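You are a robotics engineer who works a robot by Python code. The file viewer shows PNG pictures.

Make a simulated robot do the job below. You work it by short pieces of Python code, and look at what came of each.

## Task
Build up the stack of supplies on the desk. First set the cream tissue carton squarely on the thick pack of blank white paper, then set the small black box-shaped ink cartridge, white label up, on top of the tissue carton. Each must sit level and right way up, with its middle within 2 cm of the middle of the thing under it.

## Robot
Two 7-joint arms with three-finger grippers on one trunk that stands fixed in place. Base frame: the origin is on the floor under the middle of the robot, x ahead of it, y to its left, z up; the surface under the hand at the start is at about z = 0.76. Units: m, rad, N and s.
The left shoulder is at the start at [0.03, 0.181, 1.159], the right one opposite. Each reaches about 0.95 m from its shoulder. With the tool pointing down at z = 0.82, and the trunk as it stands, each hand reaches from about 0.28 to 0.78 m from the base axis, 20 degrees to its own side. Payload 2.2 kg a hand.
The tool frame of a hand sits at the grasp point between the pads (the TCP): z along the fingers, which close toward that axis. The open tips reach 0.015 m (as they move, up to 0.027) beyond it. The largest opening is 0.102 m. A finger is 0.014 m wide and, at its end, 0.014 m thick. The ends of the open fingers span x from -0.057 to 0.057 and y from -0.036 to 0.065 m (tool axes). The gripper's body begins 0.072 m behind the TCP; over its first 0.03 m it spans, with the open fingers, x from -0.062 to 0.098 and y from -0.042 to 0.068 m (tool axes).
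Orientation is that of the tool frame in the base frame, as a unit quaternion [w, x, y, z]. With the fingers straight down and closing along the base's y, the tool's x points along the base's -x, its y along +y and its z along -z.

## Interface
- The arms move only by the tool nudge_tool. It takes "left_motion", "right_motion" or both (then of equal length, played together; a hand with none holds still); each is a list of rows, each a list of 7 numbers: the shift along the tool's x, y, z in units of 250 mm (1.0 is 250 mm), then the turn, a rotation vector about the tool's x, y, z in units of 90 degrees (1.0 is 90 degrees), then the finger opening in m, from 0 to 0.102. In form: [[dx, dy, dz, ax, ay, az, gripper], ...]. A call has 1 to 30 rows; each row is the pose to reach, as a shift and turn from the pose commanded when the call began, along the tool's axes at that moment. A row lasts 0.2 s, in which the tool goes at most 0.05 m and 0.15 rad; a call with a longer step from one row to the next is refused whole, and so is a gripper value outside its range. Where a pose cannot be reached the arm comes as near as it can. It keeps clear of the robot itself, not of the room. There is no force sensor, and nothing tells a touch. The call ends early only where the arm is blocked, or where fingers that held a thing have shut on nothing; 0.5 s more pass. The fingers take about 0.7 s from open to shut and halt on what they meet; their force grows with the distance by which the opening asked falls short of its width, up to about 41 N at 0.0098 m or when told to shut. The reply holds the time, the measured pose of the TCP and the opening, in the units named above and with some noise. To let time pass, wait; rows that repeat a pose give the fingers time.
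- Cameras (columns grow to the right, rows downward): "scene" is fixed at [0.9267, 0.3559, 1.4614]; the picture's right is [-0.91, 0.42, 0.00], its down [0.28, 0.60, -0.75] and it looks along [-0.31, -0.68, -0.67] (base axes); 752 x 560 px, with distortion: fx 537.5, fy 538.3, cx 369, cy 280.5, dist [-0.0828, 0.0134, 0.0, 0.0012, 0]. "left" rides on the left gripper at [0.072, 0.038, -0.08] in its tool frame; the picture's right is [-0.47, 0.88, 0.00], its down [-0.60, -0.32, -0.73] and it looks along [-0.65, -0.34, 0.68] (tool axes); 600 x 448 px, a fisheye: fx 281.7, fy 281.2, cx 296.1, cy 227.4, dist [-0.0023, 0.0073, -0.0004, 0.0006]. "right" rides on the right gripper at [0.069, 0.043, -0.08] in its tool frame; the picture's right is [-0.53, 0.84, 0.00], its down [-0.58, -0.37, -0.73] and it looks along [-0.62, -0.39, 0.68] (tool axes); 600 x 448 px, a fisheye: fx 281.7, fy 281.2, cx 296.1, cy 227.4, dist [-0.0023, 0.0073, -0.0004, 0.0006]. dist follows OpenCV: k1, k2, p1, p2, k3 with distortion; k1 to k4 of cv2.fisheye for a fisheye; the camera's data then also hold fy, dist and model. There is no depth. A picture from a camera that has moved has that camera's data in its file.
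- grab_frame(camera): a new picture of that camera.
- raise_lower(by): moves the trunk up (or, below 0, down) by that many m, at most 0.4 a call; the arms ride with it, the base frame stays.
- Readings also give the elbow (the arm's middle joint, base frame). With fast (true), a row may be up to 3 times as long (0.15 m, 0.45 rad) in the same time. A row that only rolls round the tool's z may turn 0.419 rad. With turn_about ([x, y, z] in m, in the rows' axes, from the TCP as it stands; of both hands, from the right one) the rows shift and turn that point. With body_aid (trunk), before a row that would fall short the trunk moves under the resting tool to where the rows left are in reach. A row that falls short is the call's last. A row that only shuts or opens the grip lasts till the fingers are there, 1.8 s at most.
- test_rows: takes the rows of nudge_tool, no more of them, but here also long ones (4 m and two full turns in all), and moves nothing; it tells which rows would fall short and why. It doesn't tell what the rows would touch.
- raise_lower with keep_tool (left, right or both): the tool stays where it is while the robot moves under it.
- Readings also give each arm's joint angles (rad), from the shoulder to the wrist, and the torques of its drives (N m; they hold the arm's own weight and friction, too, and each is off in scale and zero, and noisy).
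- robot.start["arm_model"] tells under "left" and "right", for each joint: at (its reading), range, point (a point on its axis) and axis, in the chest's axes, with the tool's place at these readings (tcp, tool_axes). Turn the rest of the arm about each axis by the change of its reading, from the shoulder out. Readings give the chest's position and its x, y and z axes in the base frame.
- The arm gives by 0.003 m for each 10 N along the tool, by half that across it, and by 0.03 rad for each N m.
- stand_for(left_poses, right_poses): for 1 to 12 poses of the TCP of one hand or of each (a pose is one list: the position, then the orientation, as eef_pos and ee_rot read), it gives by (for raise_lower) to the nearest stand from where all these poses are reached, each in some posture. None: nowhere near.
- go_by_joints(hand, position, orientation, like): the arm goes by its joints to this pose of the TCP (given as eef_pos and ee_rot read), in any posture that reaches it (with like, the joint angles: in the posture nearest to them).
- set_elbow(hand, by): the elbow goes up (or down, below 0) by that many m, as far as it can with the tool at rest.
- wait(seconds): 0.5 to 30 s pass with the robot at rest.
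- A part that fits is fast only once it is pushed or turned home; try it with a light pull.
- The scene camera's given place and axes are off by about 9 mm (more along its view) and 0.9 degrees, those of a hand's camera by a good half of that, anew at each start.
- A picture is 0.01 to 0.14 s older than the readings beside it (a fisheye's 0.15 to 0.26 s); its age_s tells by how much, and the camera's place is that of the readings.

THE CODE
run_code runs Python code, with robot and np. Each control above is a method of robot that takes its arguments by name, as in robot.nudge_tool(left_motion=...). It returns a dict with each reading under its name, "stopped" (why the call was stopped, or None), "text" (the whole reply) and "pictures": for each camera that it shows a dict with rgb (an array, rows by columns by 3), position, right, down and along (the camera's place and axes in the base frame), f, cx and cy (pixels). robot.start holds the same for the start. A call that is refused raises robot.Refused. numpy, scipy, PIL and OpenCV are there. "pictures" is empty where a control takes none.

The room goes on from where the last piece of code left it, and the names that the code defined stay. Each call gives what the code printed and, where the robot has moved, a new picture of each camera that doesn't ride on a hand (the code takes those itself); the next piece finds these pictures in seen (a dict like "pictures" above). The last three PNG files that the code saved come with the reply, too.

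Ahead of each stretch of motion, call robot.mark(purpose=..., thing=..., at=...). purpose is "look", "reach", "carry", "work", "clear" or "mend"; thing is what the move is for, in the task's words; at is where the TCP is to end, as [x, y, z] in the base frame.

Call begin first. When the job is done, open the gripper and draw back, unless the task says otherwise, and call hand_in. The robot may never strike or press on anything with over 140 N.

Request:
begin()

```text
The code runs in /workdir/runs/start0.
t: 0.0
left_eef_pos: [0.557, -0.0805, 0.9827]
left_ee_rot: [-0.002, -0.001, 1.0, 0.001]
left_gripper_width: 0.1
left_joint angles: [-0.466, 0.867, 0.141, 1.382, -0.387, 0.949, 0.724]
left_joint torques: [-9.63, -27.6, -16.75, -5.83, 0.08, 0.11, -0.12]
left_elbow: [0.318, 0.11, 1.3861]
right_eef_pos: [0.3695, -0.4656, 1.0028]
right_ee_rot: [0.0, -0.001, 1.0, 0.002]
right_gripper_width: 0.0996
right_joint angles: [0.62, 0.206, 0.03, 2.016, -0.431, 0.726, -0.319]
right_joint torques: [-3.15, -15.55, -11.71, -7.09, -0.12, 0.01, -0.02]
right_elbow: [0.1257, -0.3661, 1.4694]
trunk travel left (down, up): [-0.243, 0.297]
chest position: [0.0038, -0.0013, 1.159]
chest axes: [[1.0, 0.0004, -0.0029], [-0.0004, 1.0, 0.0018], [0.0029, -0.0018, 1.0]]
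at 0 s; pictures: scene
```

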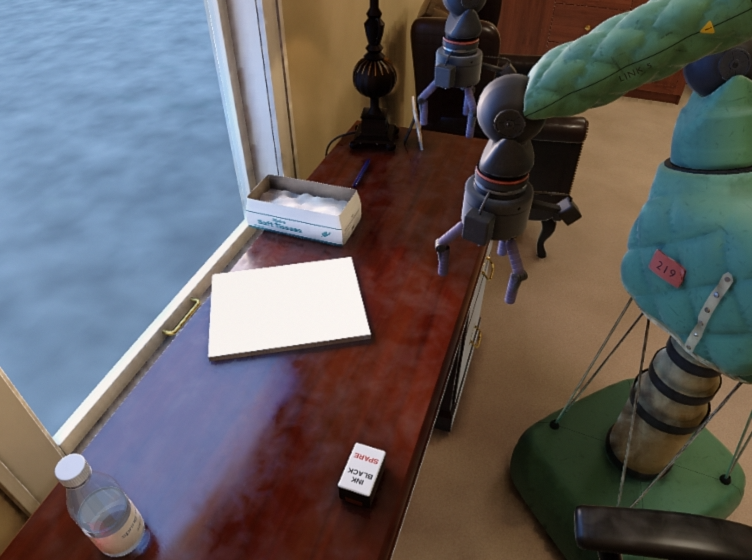

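```python
import cv2, pickle
from PIL import Image
print(robot.start.keys())
print(robot.start['arm_model'])
P={}
for c in ['scene','left','right']:
    r=robot.grab_frame(camera=c)
    p=r['pictures'][c]; P[c]=p
    print(c,{k:v for k,v in p.items() if k!='rgb'})
Image.fromarray(P['scene']['rgb']).resize((1504,1120),Image.LANCZOS).save('s.png')
for c in ['left','right']:
    Image.fromarray(P[c]['rgb']).resize((1200,896),Image.LANCZOS).save(c+'.png')
```

```text
dict_keys(['stopped', 'text', 't', 'left_eef_pos', 'left_ee_rot', 'left_gripper_width', 'left_joint angles', 'left_joint torques', 'left_elbow', 'right_eef_pos', 'right_ee_rot', 'right_gripper_width', 'right_joint angles', 'right_joint torques', 'right_elbow', 'trunk travel left (down, up)', 'chest position', 'chest axes', 'pictures', 'arm_model'])
{'left': {'at': [-0.466, 0.86778, 0.1405, 1.38178, -0.38676, 0.94859, 0.72449], 'range': [[-2.25147, 2.25147], [-1.46608, 2.05949], [-0.45379, 1.65806], [0.03491, 2.56563], [-2.86234, 2.86234], [-2.00713, 2.00713], [-3.00197, 3.00197]], 'point': [[0.027, 0.1256, -0.1562], [0.0266, 0.1834, 0.0011], [0.1538, 0.1648, 0.1372], [0.3131, 0.1128, 0.2289], [0.4055, 0.0504, 0.1937], [0.5492, -0.0765, 0.0577], [0.5495, -0.0767, -0.0123]], 'axis': [[-0.0028, 0.3446, 0.9388], [0.4502, 0.8387, -0.3065], [0.4502, 0.8387, -0.3065], [0.4502, 0.8387, -0.3065], [-0.6117, 0.5398, 0.5784], [0.6623, 0.7492, 0.0012], [-0.0049, 0.0027, 1.0]], 'slides': [False, False, False, False, False, False, False], 'tcp': [0.5503, -0.0771, -0.1708], 'tool_axes': [[-1.0, -0.0005, -0.0049], [-0.0005, 1.0, -0.0027], [0.0049, -0.0027, -1.0]]}, 'right': {'at': [0.61959, 0.20665, 0.0295, 2.0162, -0.43162, 0.72571, -0.31887], 'range': [[-2.25147, 2.25147], [-1.46608, 2.05949], [-0.45379, 1.65806], [0.03491, 2.56563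], [-2.86234, 2.86234], [-2.00713, 2.00713], [-3.00197, 3.00197]], 'point': [[0.027, -0.122, -0.1557], [0.0266, -0.1791, 0.0017], [0.0574, -0.2626, 0.1665], [0.1227, -0.3658, 0.3134], [0.2123, -0.412, 0.2541], [0.3614, -0.4611, 0.0792], [0.3618, -0.4613, 0.0092]], 'axis': [[0.0028, 0.3412, -0.94], [0.5799, 0.7652, 0.2795], [0.5799, 0.7652, 0.2795], [0.5799, 0.7652, 0.2795], [0.6344, -0.209, -0.7442], [0.3129, 0.9498, 0.0], [0.0054, -0.0018, -1.0]], 'slides': [False, False, False, False, False, False, False], 'tcp': [0.3626, -0.4616, -0.1493], 'tool_axes': [[-1.0, -0.0006, -0.0054], [-0.0006, 1.0, -0.0018], [0.0054, -0.0018, -1.0]]}}
scene {'position': array([0.9267, 0.3559, 1.4614]), 'right': array([-0.9077,  0.4197,  0.    ]), 'down': array([ 0.2794,  0.6043, -0.7462]), 'along': array([-0.3131, -0.6773, -0.6658]), 'f': 537.5, 'cx': 369.0, 'cy': 280.5, 'fy': 538.3, 'dist': array([-0.0828,  0.0134,  0.    ,  0.0012,  0.    ]), 'model': 'radial', 'age_s': 0.025}
left {'position': array([ 0.4835, -0.044 ,  1.0611]), 'right': array([0.4636, 0.8861, 0.0011]), 'down': array([ 0.6046, -0.3172,  0.7307]), 'along': array([ 0.6478, -0.3381, -0.6828]), 'f': 281.7, 'cx': 296.1, 'cy': 227.4, 'fy': 281.2, 'dist': array([-0.0023,  0.0073, -0.0004,  0.0006]), 'model': 'fisheye', 'age_s': 0.227}
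right {'position': array([ 0.3003, -0.4222,  1.0822]), 'right': array([ 5.335e-01,  8.458e-01, -1.000e-04]), 'down': array([ 0.5773, -0.3642,  0.7309]), 'along': array([ 0.6181, -0.39  , -0.6825]), 'f': 281.7, 'cx': 296.1, 'cy': 227.4, 'fy': 281.2, 'dist': array([-0.0023,  0.0073, -0.0004,  0.0006]), 'model': 'fisheye', 'age_s': 0.24}
at 0 s; pictures: s.png, left.png, right.png
```

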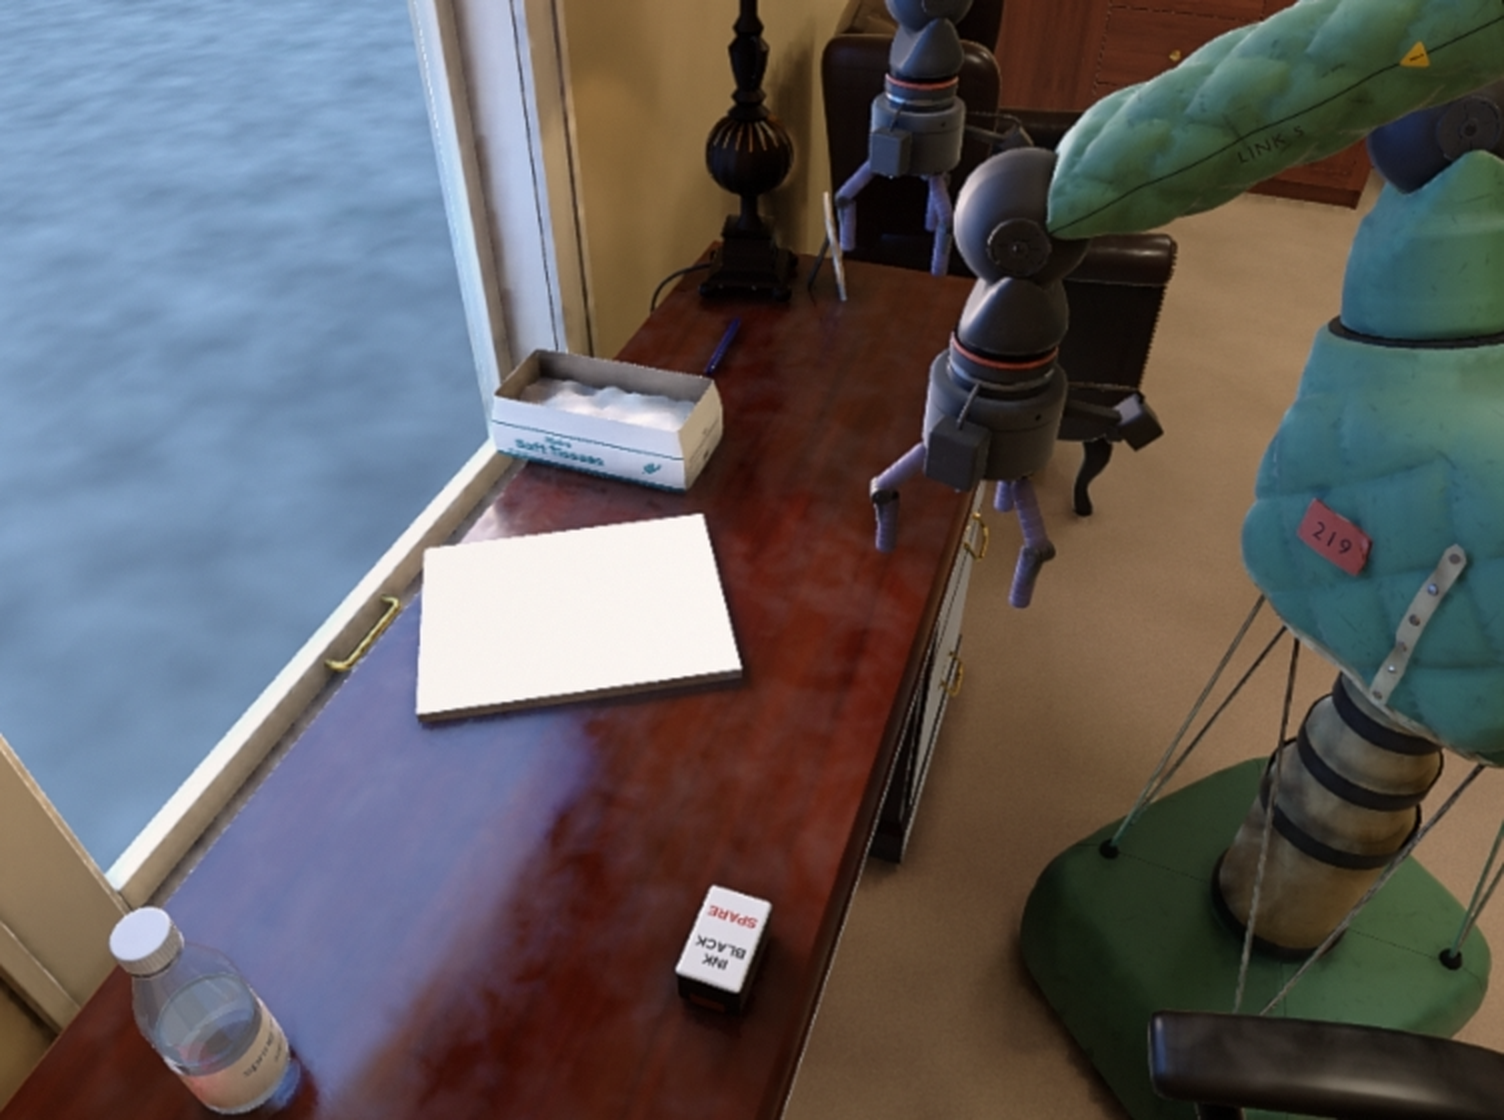

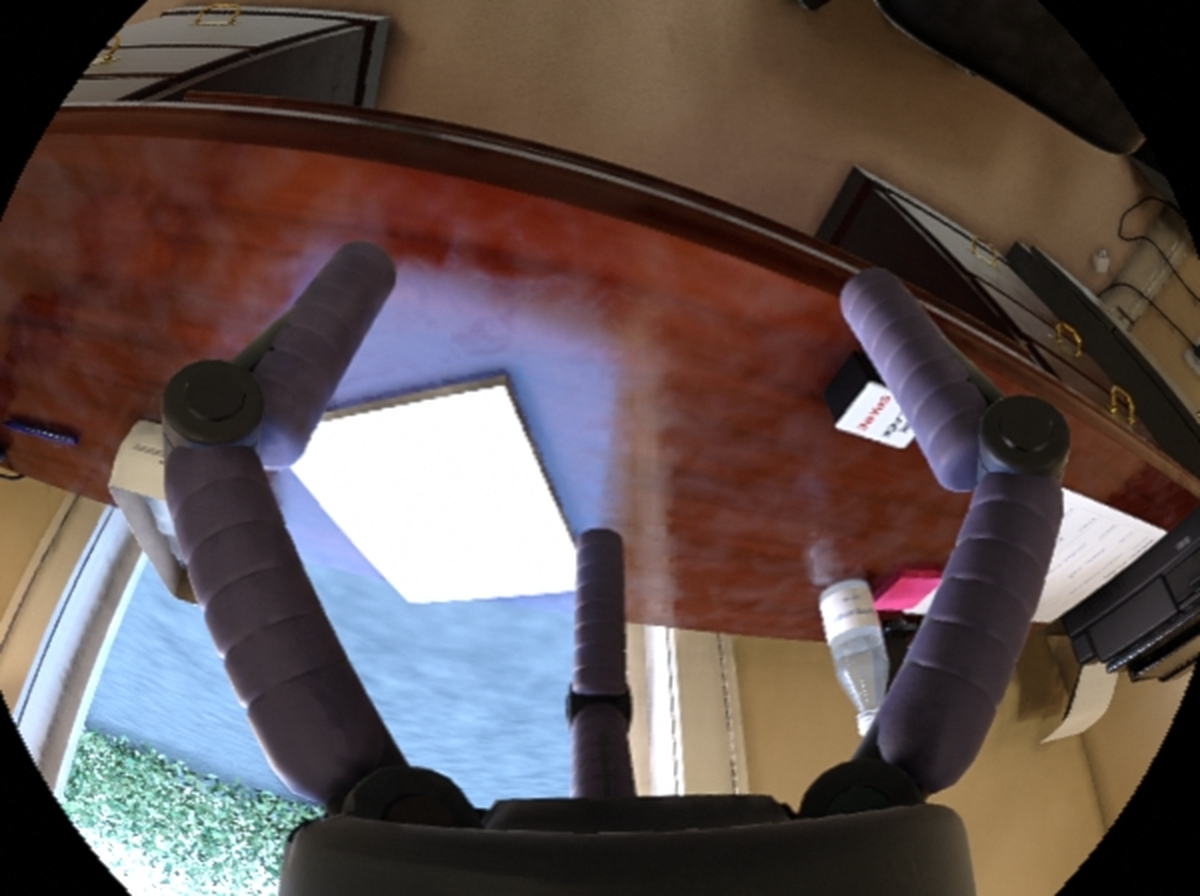

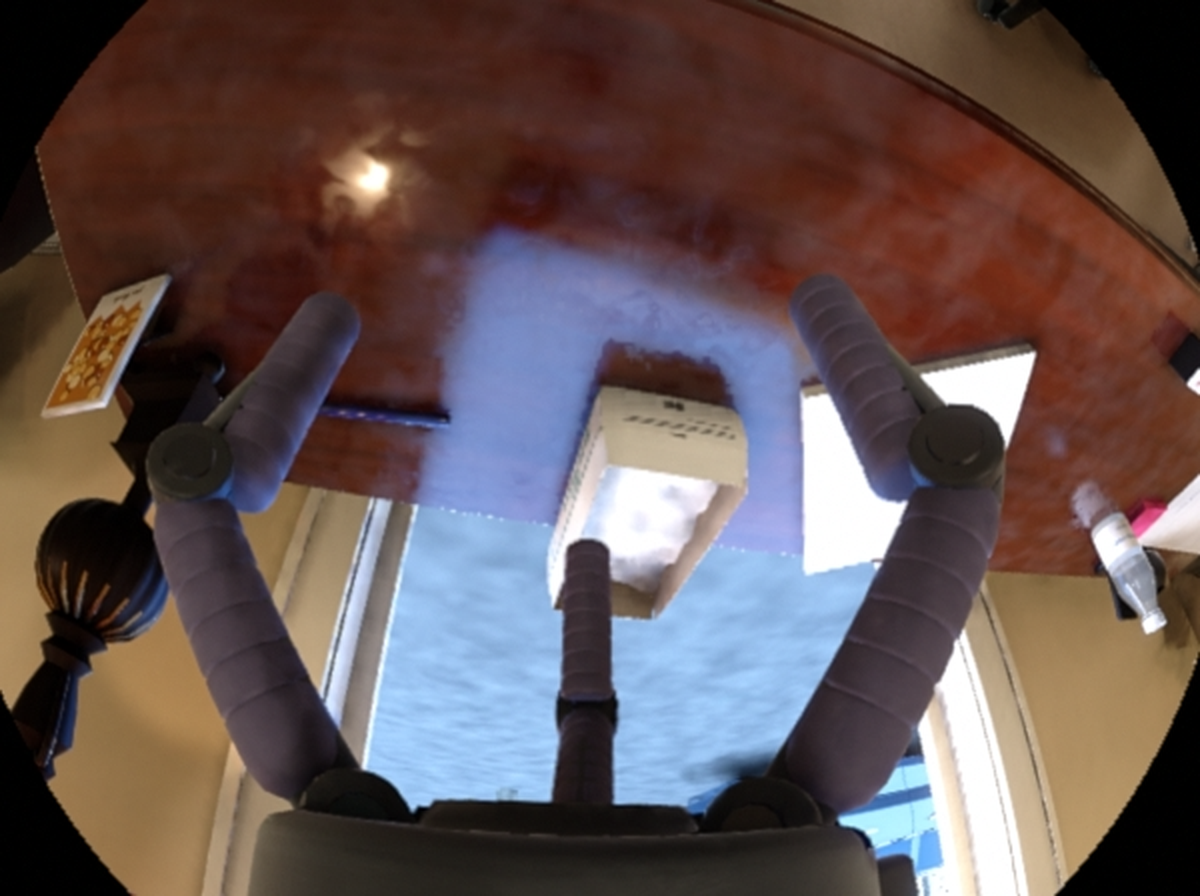

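```python
def crop(p,x0,y0,x1,y1,s,name,grid=10):
    im=Image.fromarray(p['rgb']).crop((x0,y0,x1,y1)).resize(((x1-x0)*s,(y1-y0)*s),Image.BICUBIC)
    a=np.array(im).copy()
    for x in range((x0//grid+1)*grid,x1,grid):
        X=int((x-x0+0.5)*s); cv2.line(a,(X,0),(X,8),(0,255,0),1); cv2.putText(a,str(x),(X-12,20),0,0.35,(0,255,0),1)
    for y in range((y0//grid+1)*grid,y1,grid):
        Y=int((y-y0+0.5)*s); cv2.line(a,(0,Y),(8,Y),(0,255,0),1); cv2.putText(a,str(y),(10,Y+4),0,0.35,(0,255,0),1)
    Image.fromarray(a).save(name)
crop(P['scene'],230,160,380,260,9,'a.png')
crop(P['right'],260,180,390,320,8,'b.png')
crop(P['scene'],320,430,400,520,10,'c.png')
```

```text
at 0 s; pictures: a.png, b.png, c.png
```

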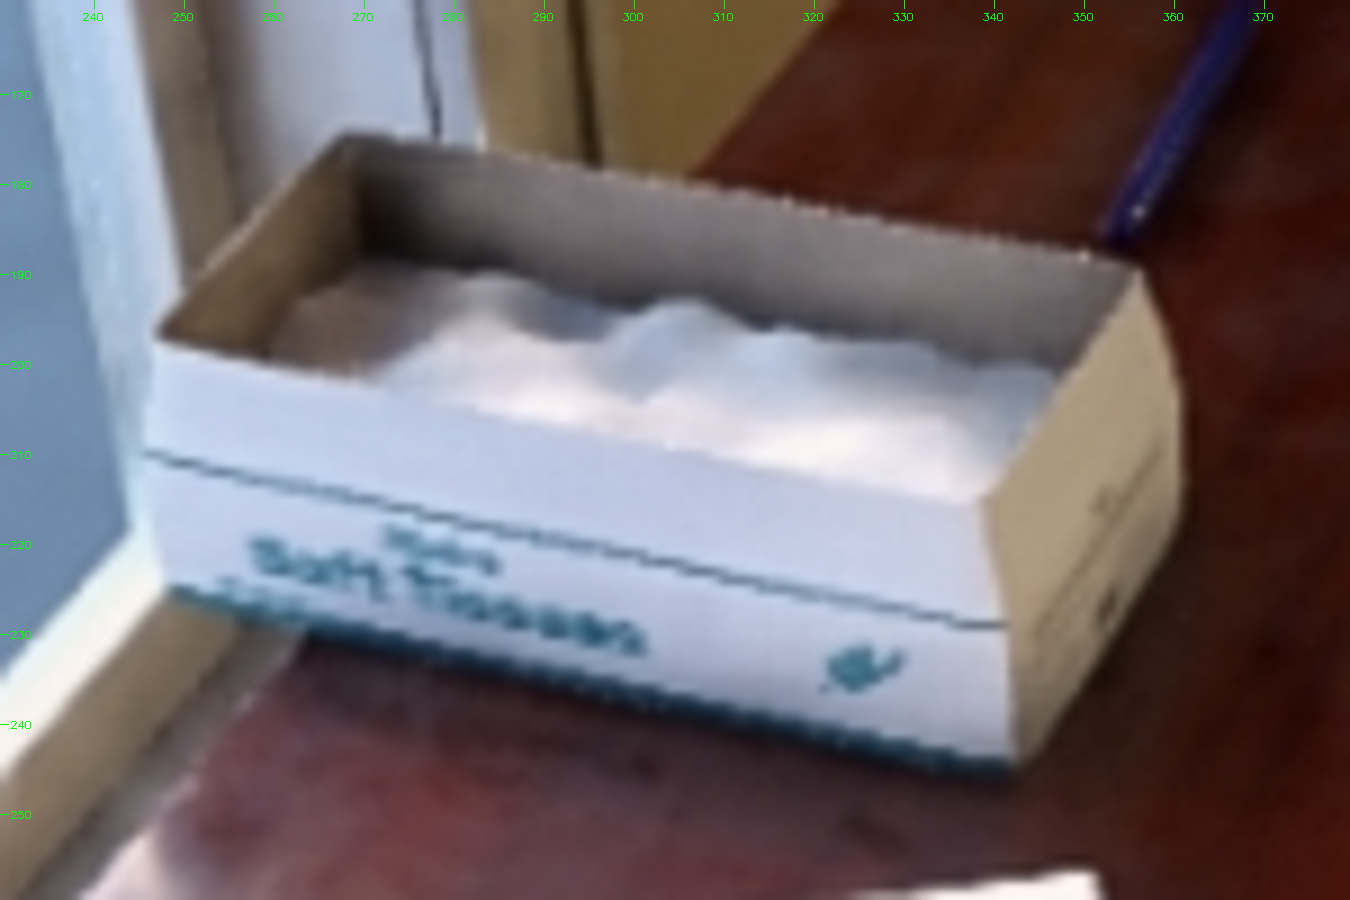

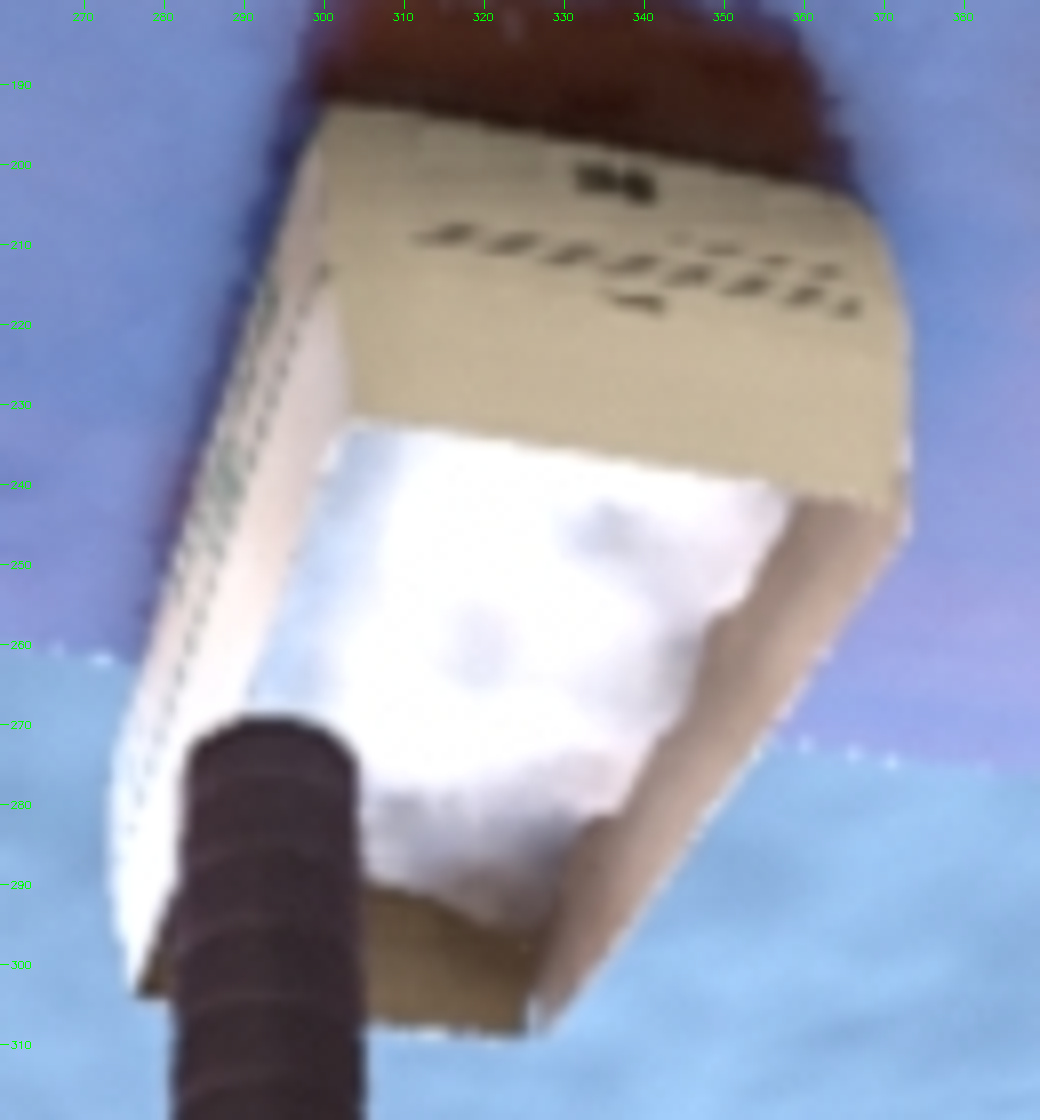

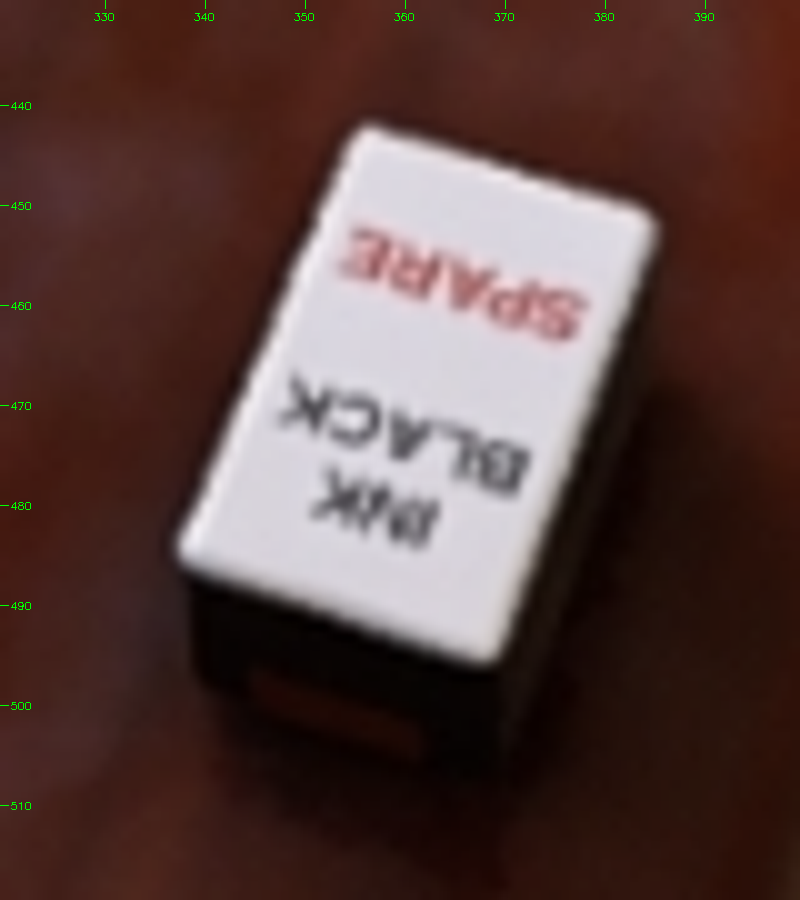

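```python
from scipy.spatial.transform import Rotation as Rot
from scipy.optimize import least_squares
def Kof(p): return np.array([[p['f'],0,p['cx']],[0,p['fy'],p['cy']],[0,0,1.]])
def Rof(p):
    M=np.array([p['right'],p['down'],p['along']]).T
    u,s,vt=np.linalg.svd(M); return u@vt
def ray(p,uv):
    uv=np.array(uv,float).reshape(1,1,2)
    if p['model']=='fisheye': n=cv2.fisheye.undistortPoints(uv,Kof(p),np.array(p['dist'],float))
    else: n=cv2.undistortPoints(uv,Kof(p),np.array(p['dist'],float))
    d=Rof(p)@np.array([n[0,0,0],n[0,0,1],1]); return np.array(p['position']),d/np.linalg.norm(d)
def proj(p,X):
    X=np.atleast_2d(X); Xc=(X-p['position'])@Rof(p)
    if p['model']=='fisheye':
        r=np.hypot(Xc[:,0],Xc[:,1]); th=np.arctan2(r,Xc[:,2]); k=p['dist']
        td=th*(1+k[0]*th**2+k[1]*th**4+k[2]*th**6+k[3]*th**8)
        return np.c_[p['f']*td*Xc[:,0]/r+p['cx'],p['fy']*td*Xc[:,1]/r+p['cy']]
    return cv2.projectPoints(Xc,np.zeros(3),np.zeros(3),Kof(p),np.array(p['dist'],float))[0].reshape(-1,2)
def onz(p,uv,z):
    o,d=ray(p,uv); return o+d*(z-o[2])/d[2]
def tri(obs):
    A=np.zeros((3,3));b=np.zeros(3);rs=[]
    for p,uv in obs:
        o,d=ray(p,uv);M=np.eye(3)-np.outer(d,d);A+=M;b+=M@o;rs.append((o,M))
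    X=np.linalg.solve(A,b); return X,[round(float(np.linalg.norm(M@(X-o))),4) for o,M in rs]
np.set_printoptions(precision=4,suppress=True)
S,L,R=P['scene'],P['left'],P['right']
def ca(x,y): return (230+x/9-.5,160+y/9-.5)
def cb(x,y): return (260+x/8-.5,180+y/8-.5)
cart={'top near +y':(ca(984,498),cb(905,508)),'top near -y':(ca(1140,265),cb(350,420)),'top far +y':(ca(157,335),cb(540,1038)),'top far -y':(ca(345,130),cb(135,995)),'bot near +y':(ca(1015,778),cb(862,200)),'bot near -y':(ca(1178,520),cb(328,103))}
for k,(a,b) in cart.items(): print(k,*tri([(S,a),(R,b)]))
crop(S,195,245,385,370,7,'a.png')
crop(L,130,170,310,315,7,'b.png')
crop(R,385,150,600,300,6,'c.png')
```

```text
top near +y [ 0.6048 -0.4881  0.8369] [0.0013, 0.0013]
top near -y [ 0.5342 -0.5589  0.8378] [0.0002, 0.0002]
top far +y [ 0.756  -0.6377  0.8341] [0.0008, 0.0008]
top far -y [ 0.6874 -0.7109  0.8324] [0.0001, 0.0001]
bot near +y [ 0.6034 -0.4813  0.7618] [0.002, 0.002]
bot near -y [ 0.527  -0.5571  0.764 ] [0.0013, 0.0013]
at 0 s; pictures: a.png, b.png, c.png
```

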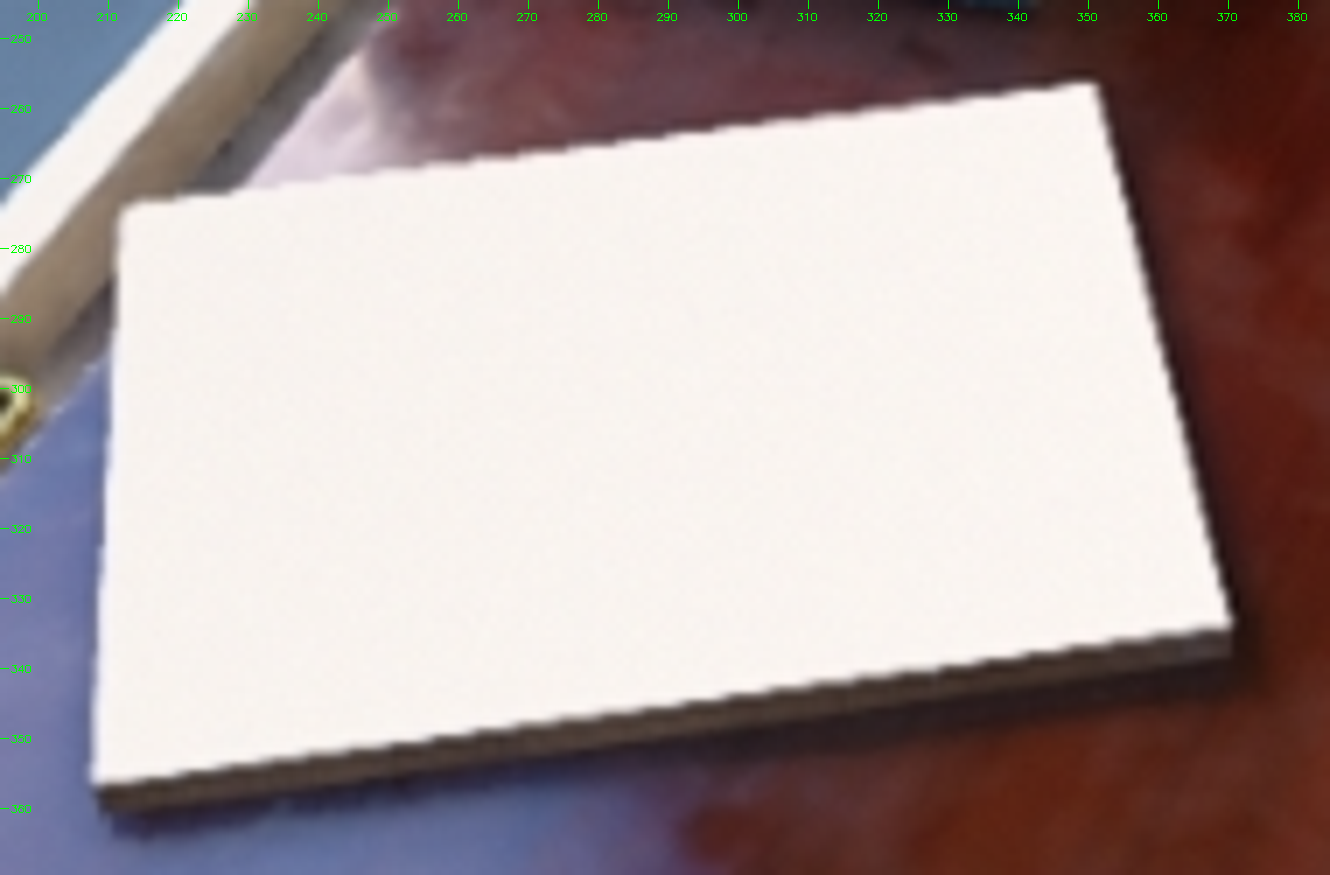

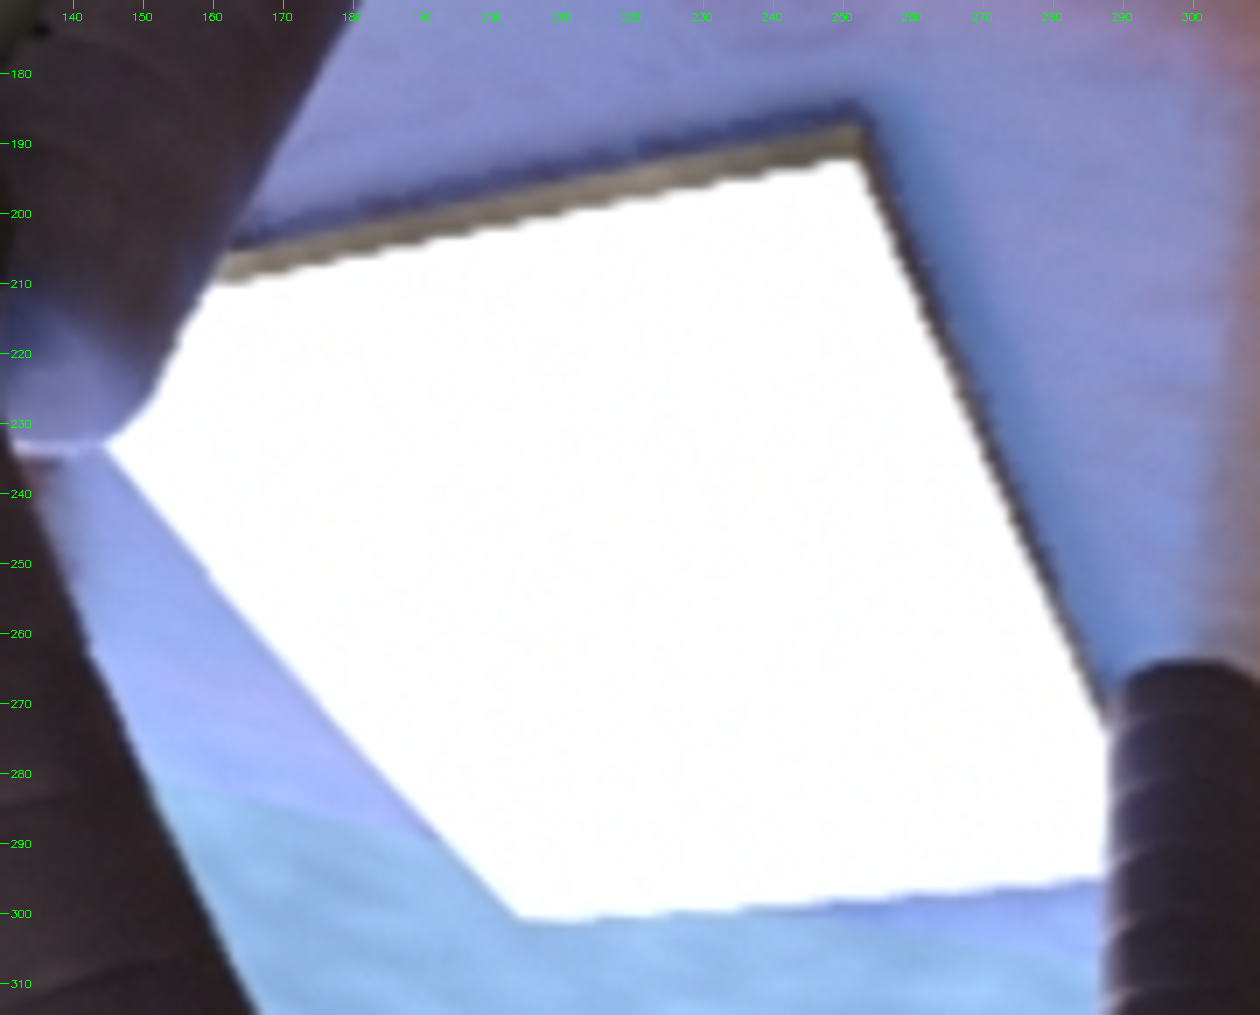

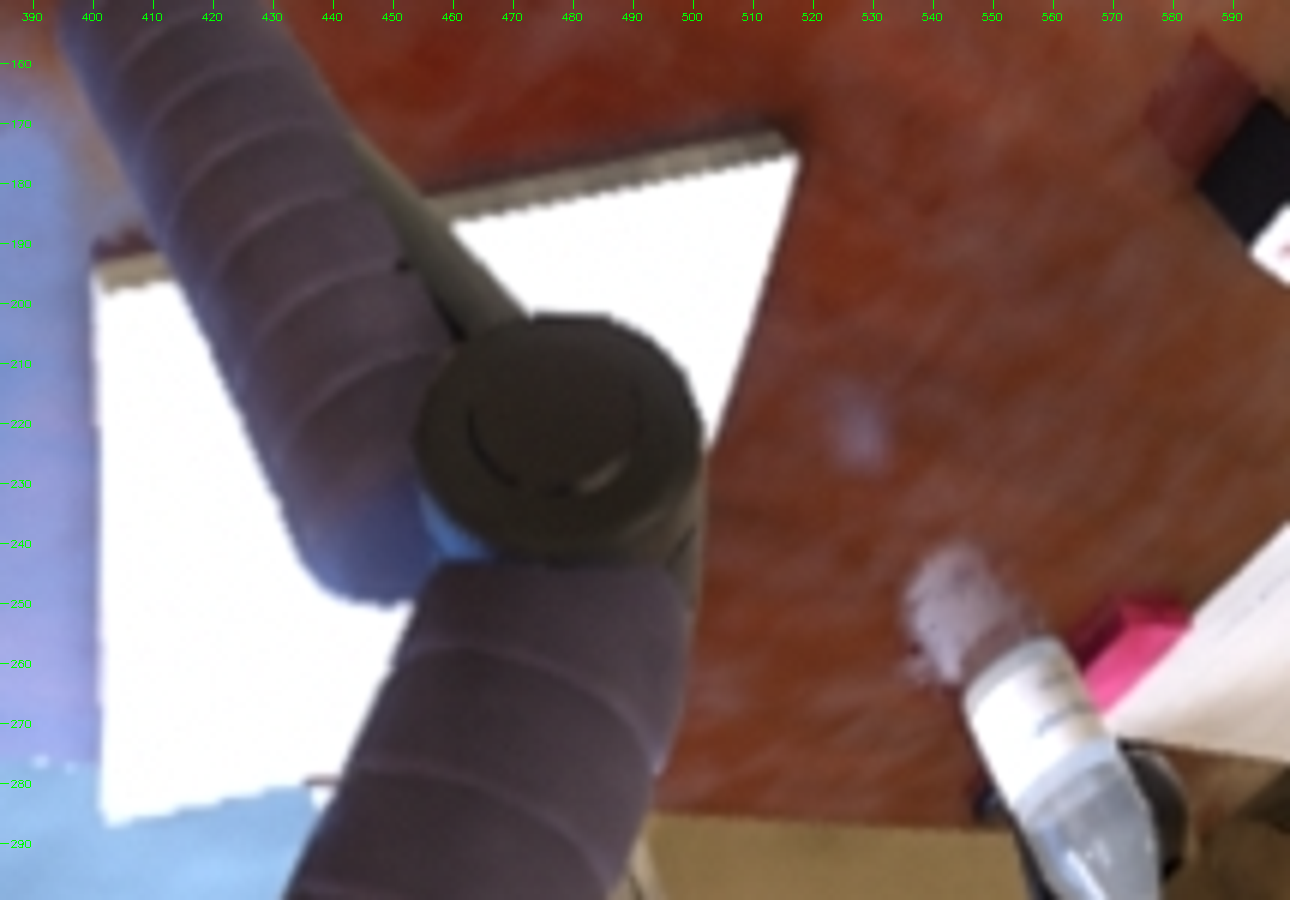

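```python
def mk(x0,y0,s): return lambda x,y:(x0+x/s-.5,y0+y/s-.5)
a=mk(195,245,7); b=mk(130,170,7); c=mk(385,150,6)
pap={'near+y':[(S,a(1233,625)),(L,b(858,158)),(R,c(800,155))],
'near-y':[(S,a(1098,80)),(R,c(100,295))],
'far-y':[(S,a(119,205)),(L,b(520,920)),(R,c(103,827))]}
for k,o in pap.items(): print(k,*tri(o))
papS=[a(1233,625),a(1098,80),a(119,205),a(91,787)]
for z in [.77,.775,.78]:
    q=np.array([onz(S,u,z) for u in papS]); print(z,q,q.mean(0),np.linalg.norm(q-np.roll(q,1,0),axis=1))
crop(L,400,165,475,235,12,'a.png')
crop(L,40,195,120,315,8,'b.png')
crop(S,410,150,600,320,6,'c.png')
```

```text
near+y [ 0.666  -0.2145  0.7736] [0.0068, 0.0079, 0.0075]
near-y [ 0.6059 -0.4278  0.7755] [0.0027, 0.0027]
far-y [ 0.8798 -0.4981  0.7692] [0.0043, 0.0062, 0.0055]
0.77 [[ 0.6573 -0.22    0.77  ]
 [ 0.6026 -0.4307  0.77  ]
 [ 0.8756 -0.4961  0.77  ]
 [ 0.929  -0.2865  0.77  ]] [ 0.7661 -0.3583  0.77  ] [0.2797 0.2176 0.2807 0.2163]
0.775 [[ 0.6593 -0.2159  0.775 ]
 [ 0.605  -0.425   0.775 ]
 [ 0.876  -0.49    0.775 ]
 [ 0.9289 -0.2819  0.775 ]] [ 0.7673 -0.3532  0.775 ] [0.2777 0.2161 0.2787 0.2147]
0.78 [[ 0.6612 -0.2117  0.78  ]
 [ 0.6073 -0.4193  0.78  ]
 [ 0.8764 -0.4838  0.78  ]
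 [ 0.9289 -0.2772  0.78  ]] [ 0.7685 -0.348   0.78  ] [0.2756 0.2145 0.2767 0.2131]
at 0 s; pictures: a.png, b.png, c.png
```

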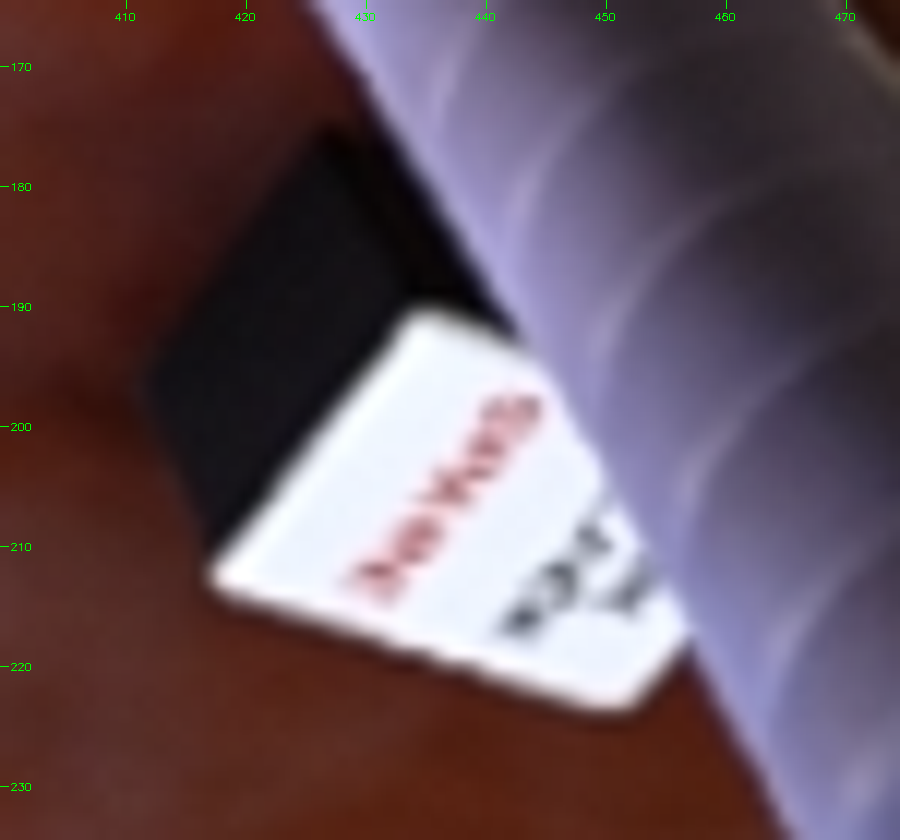

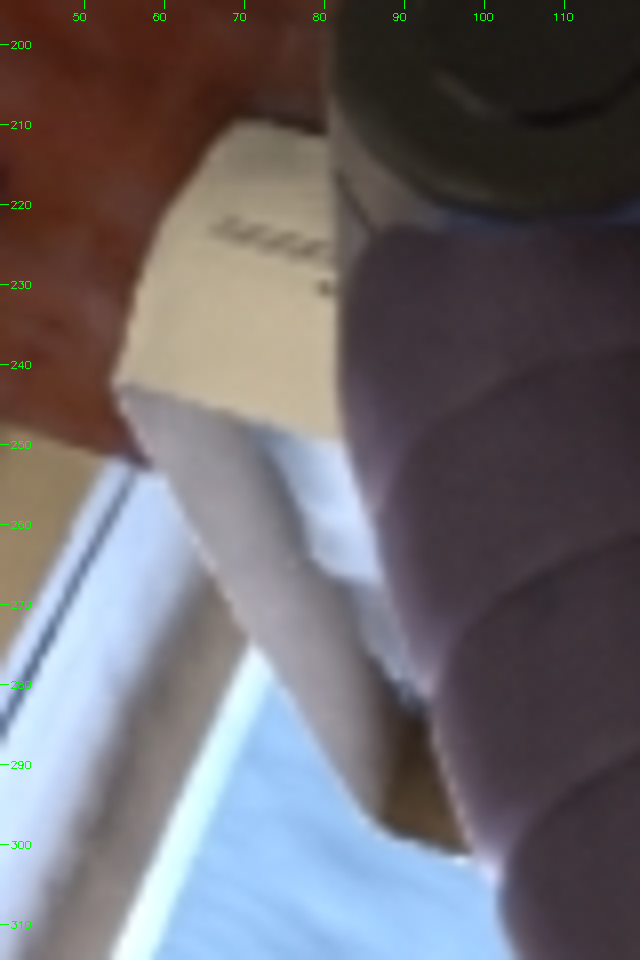

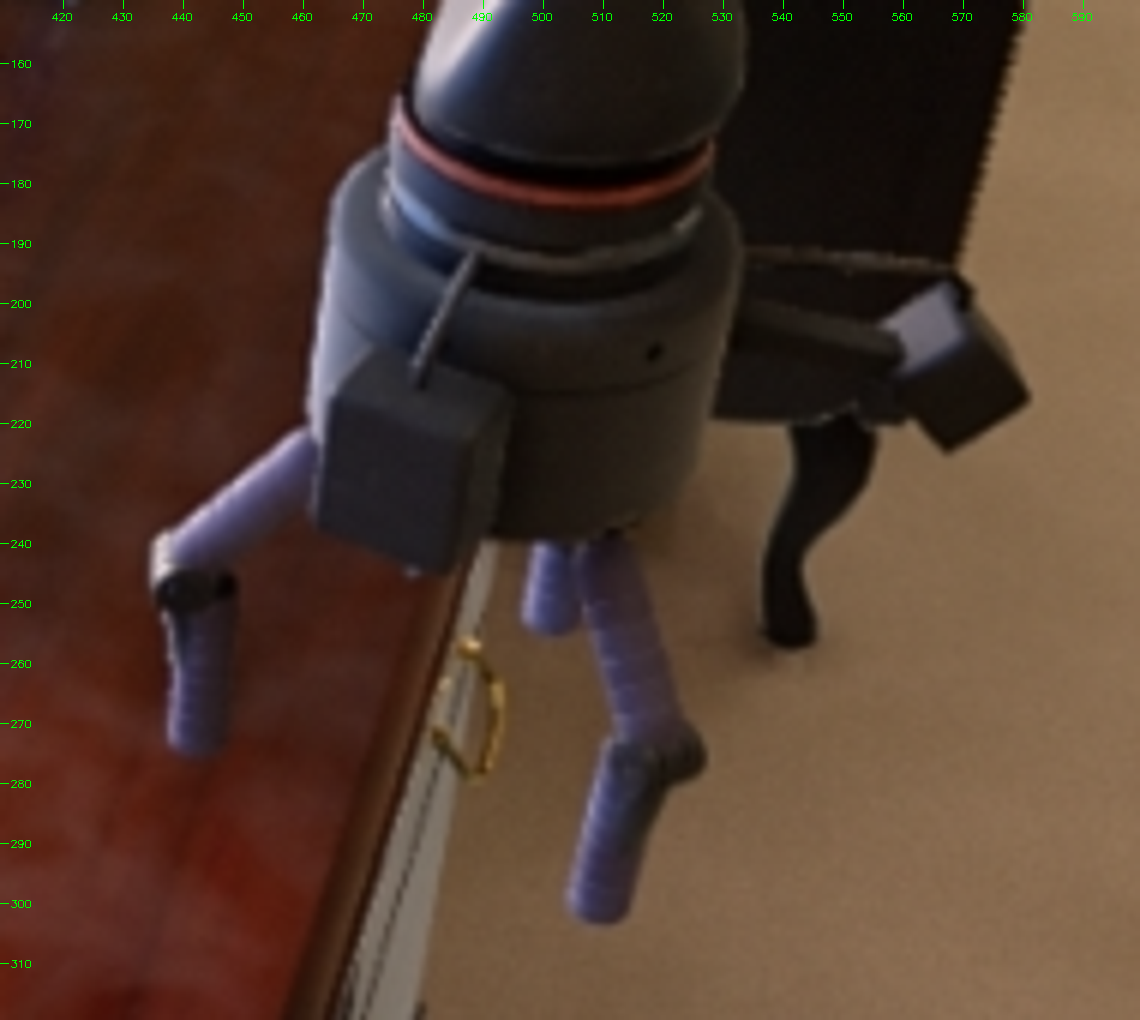

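```python
def Rq(q): return Rot.from_quat([q[1],q[2],q[3],q[0]]).as_matrix()
def qR(M):
    q=Rot.from_matrix(M).as_quat(); return [float(q[3]),float(q[0]),float(q[1]),float(q[2])]
st=robot.start
def tips(pos,Rm,w,z=0.008):
    r=w/2+0.007
    return np.array([pos+Rm@np.array([r*np.cos(t),r*np.sin(t),z]) for t in np.radians([90,-30,210])])
def over(p,pts,name,s=2,box=None,lines=None):
    h,w=p['rgb'].shape[:2]
    x0,y0,x1,y1=box or (0,0,w,h)
    im=np.array(Image.fromarray(p['rgb']).crop((x0,y0,x1,y1)).resize(((x1-x0)*s,(y1-y0)*s),Image.BICUBIC)).copy()
    f=lambda u:(int(round((u[0]-x0+.5)*s)),int(round((u[1]-y0+.5)*s)))
    if pts is not None:
        for u in proj(p,pts): cv2.circle(im,f(u),3,(0,255,0),-1)
    for A,B in (lines or []):
        us=proj(p,np.linspace(A,B,20))
        for i in range(19): cv2.line(im,f(us[i]),f(us[i+1]),(255,0,0),1,cv2.LINE_AA)
    Image.fromarray(im).save(name)
TL=np.vstack([tips(np.array(st['left_eef_pos']),Rq(st['left_ee_rot']),0.1,z) for z in (0.015,0.008,0,-0.02)])
TR=np.vstack([tips(np.array(st['right_eef_pos']),Rq(st['right_ee_rot']),0.1,z) for z in (0.015,0.008,0,-0.02)])
over(S,np.vstack([TL,TR]),'a.png',5,(390,60,590,320)); over(L,TL,'b.png',4,(120,100,480,330)); over(R,TR,'c.png',4,(120,100,480,330))
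a=mk(320,430,10); b=mk(400,165,12)
ink={'A':[(S,a(360,118)),(L,b(203,583))],'B':[(S,a(665,212)),(L,b(420,300))],'C':[(S,a(173,560)),(L,b(622,718))]}
for k,o in ink.items(): print(k,*tri(o))
inkS=[a(360,118),a(665,212),a(493,672),a(173,560)]
```

```text
A [ 0.7751 -0.0154  0.8069] [0.0007, 0.0007]
B [0.7435 0.0154 0.8074] [0.0006, 0.0006]
C [0.8237 0.0334 0.807 ] [0.0001, 0.0001]
at 0 s; pictures: a.png, b.png, c.png
```

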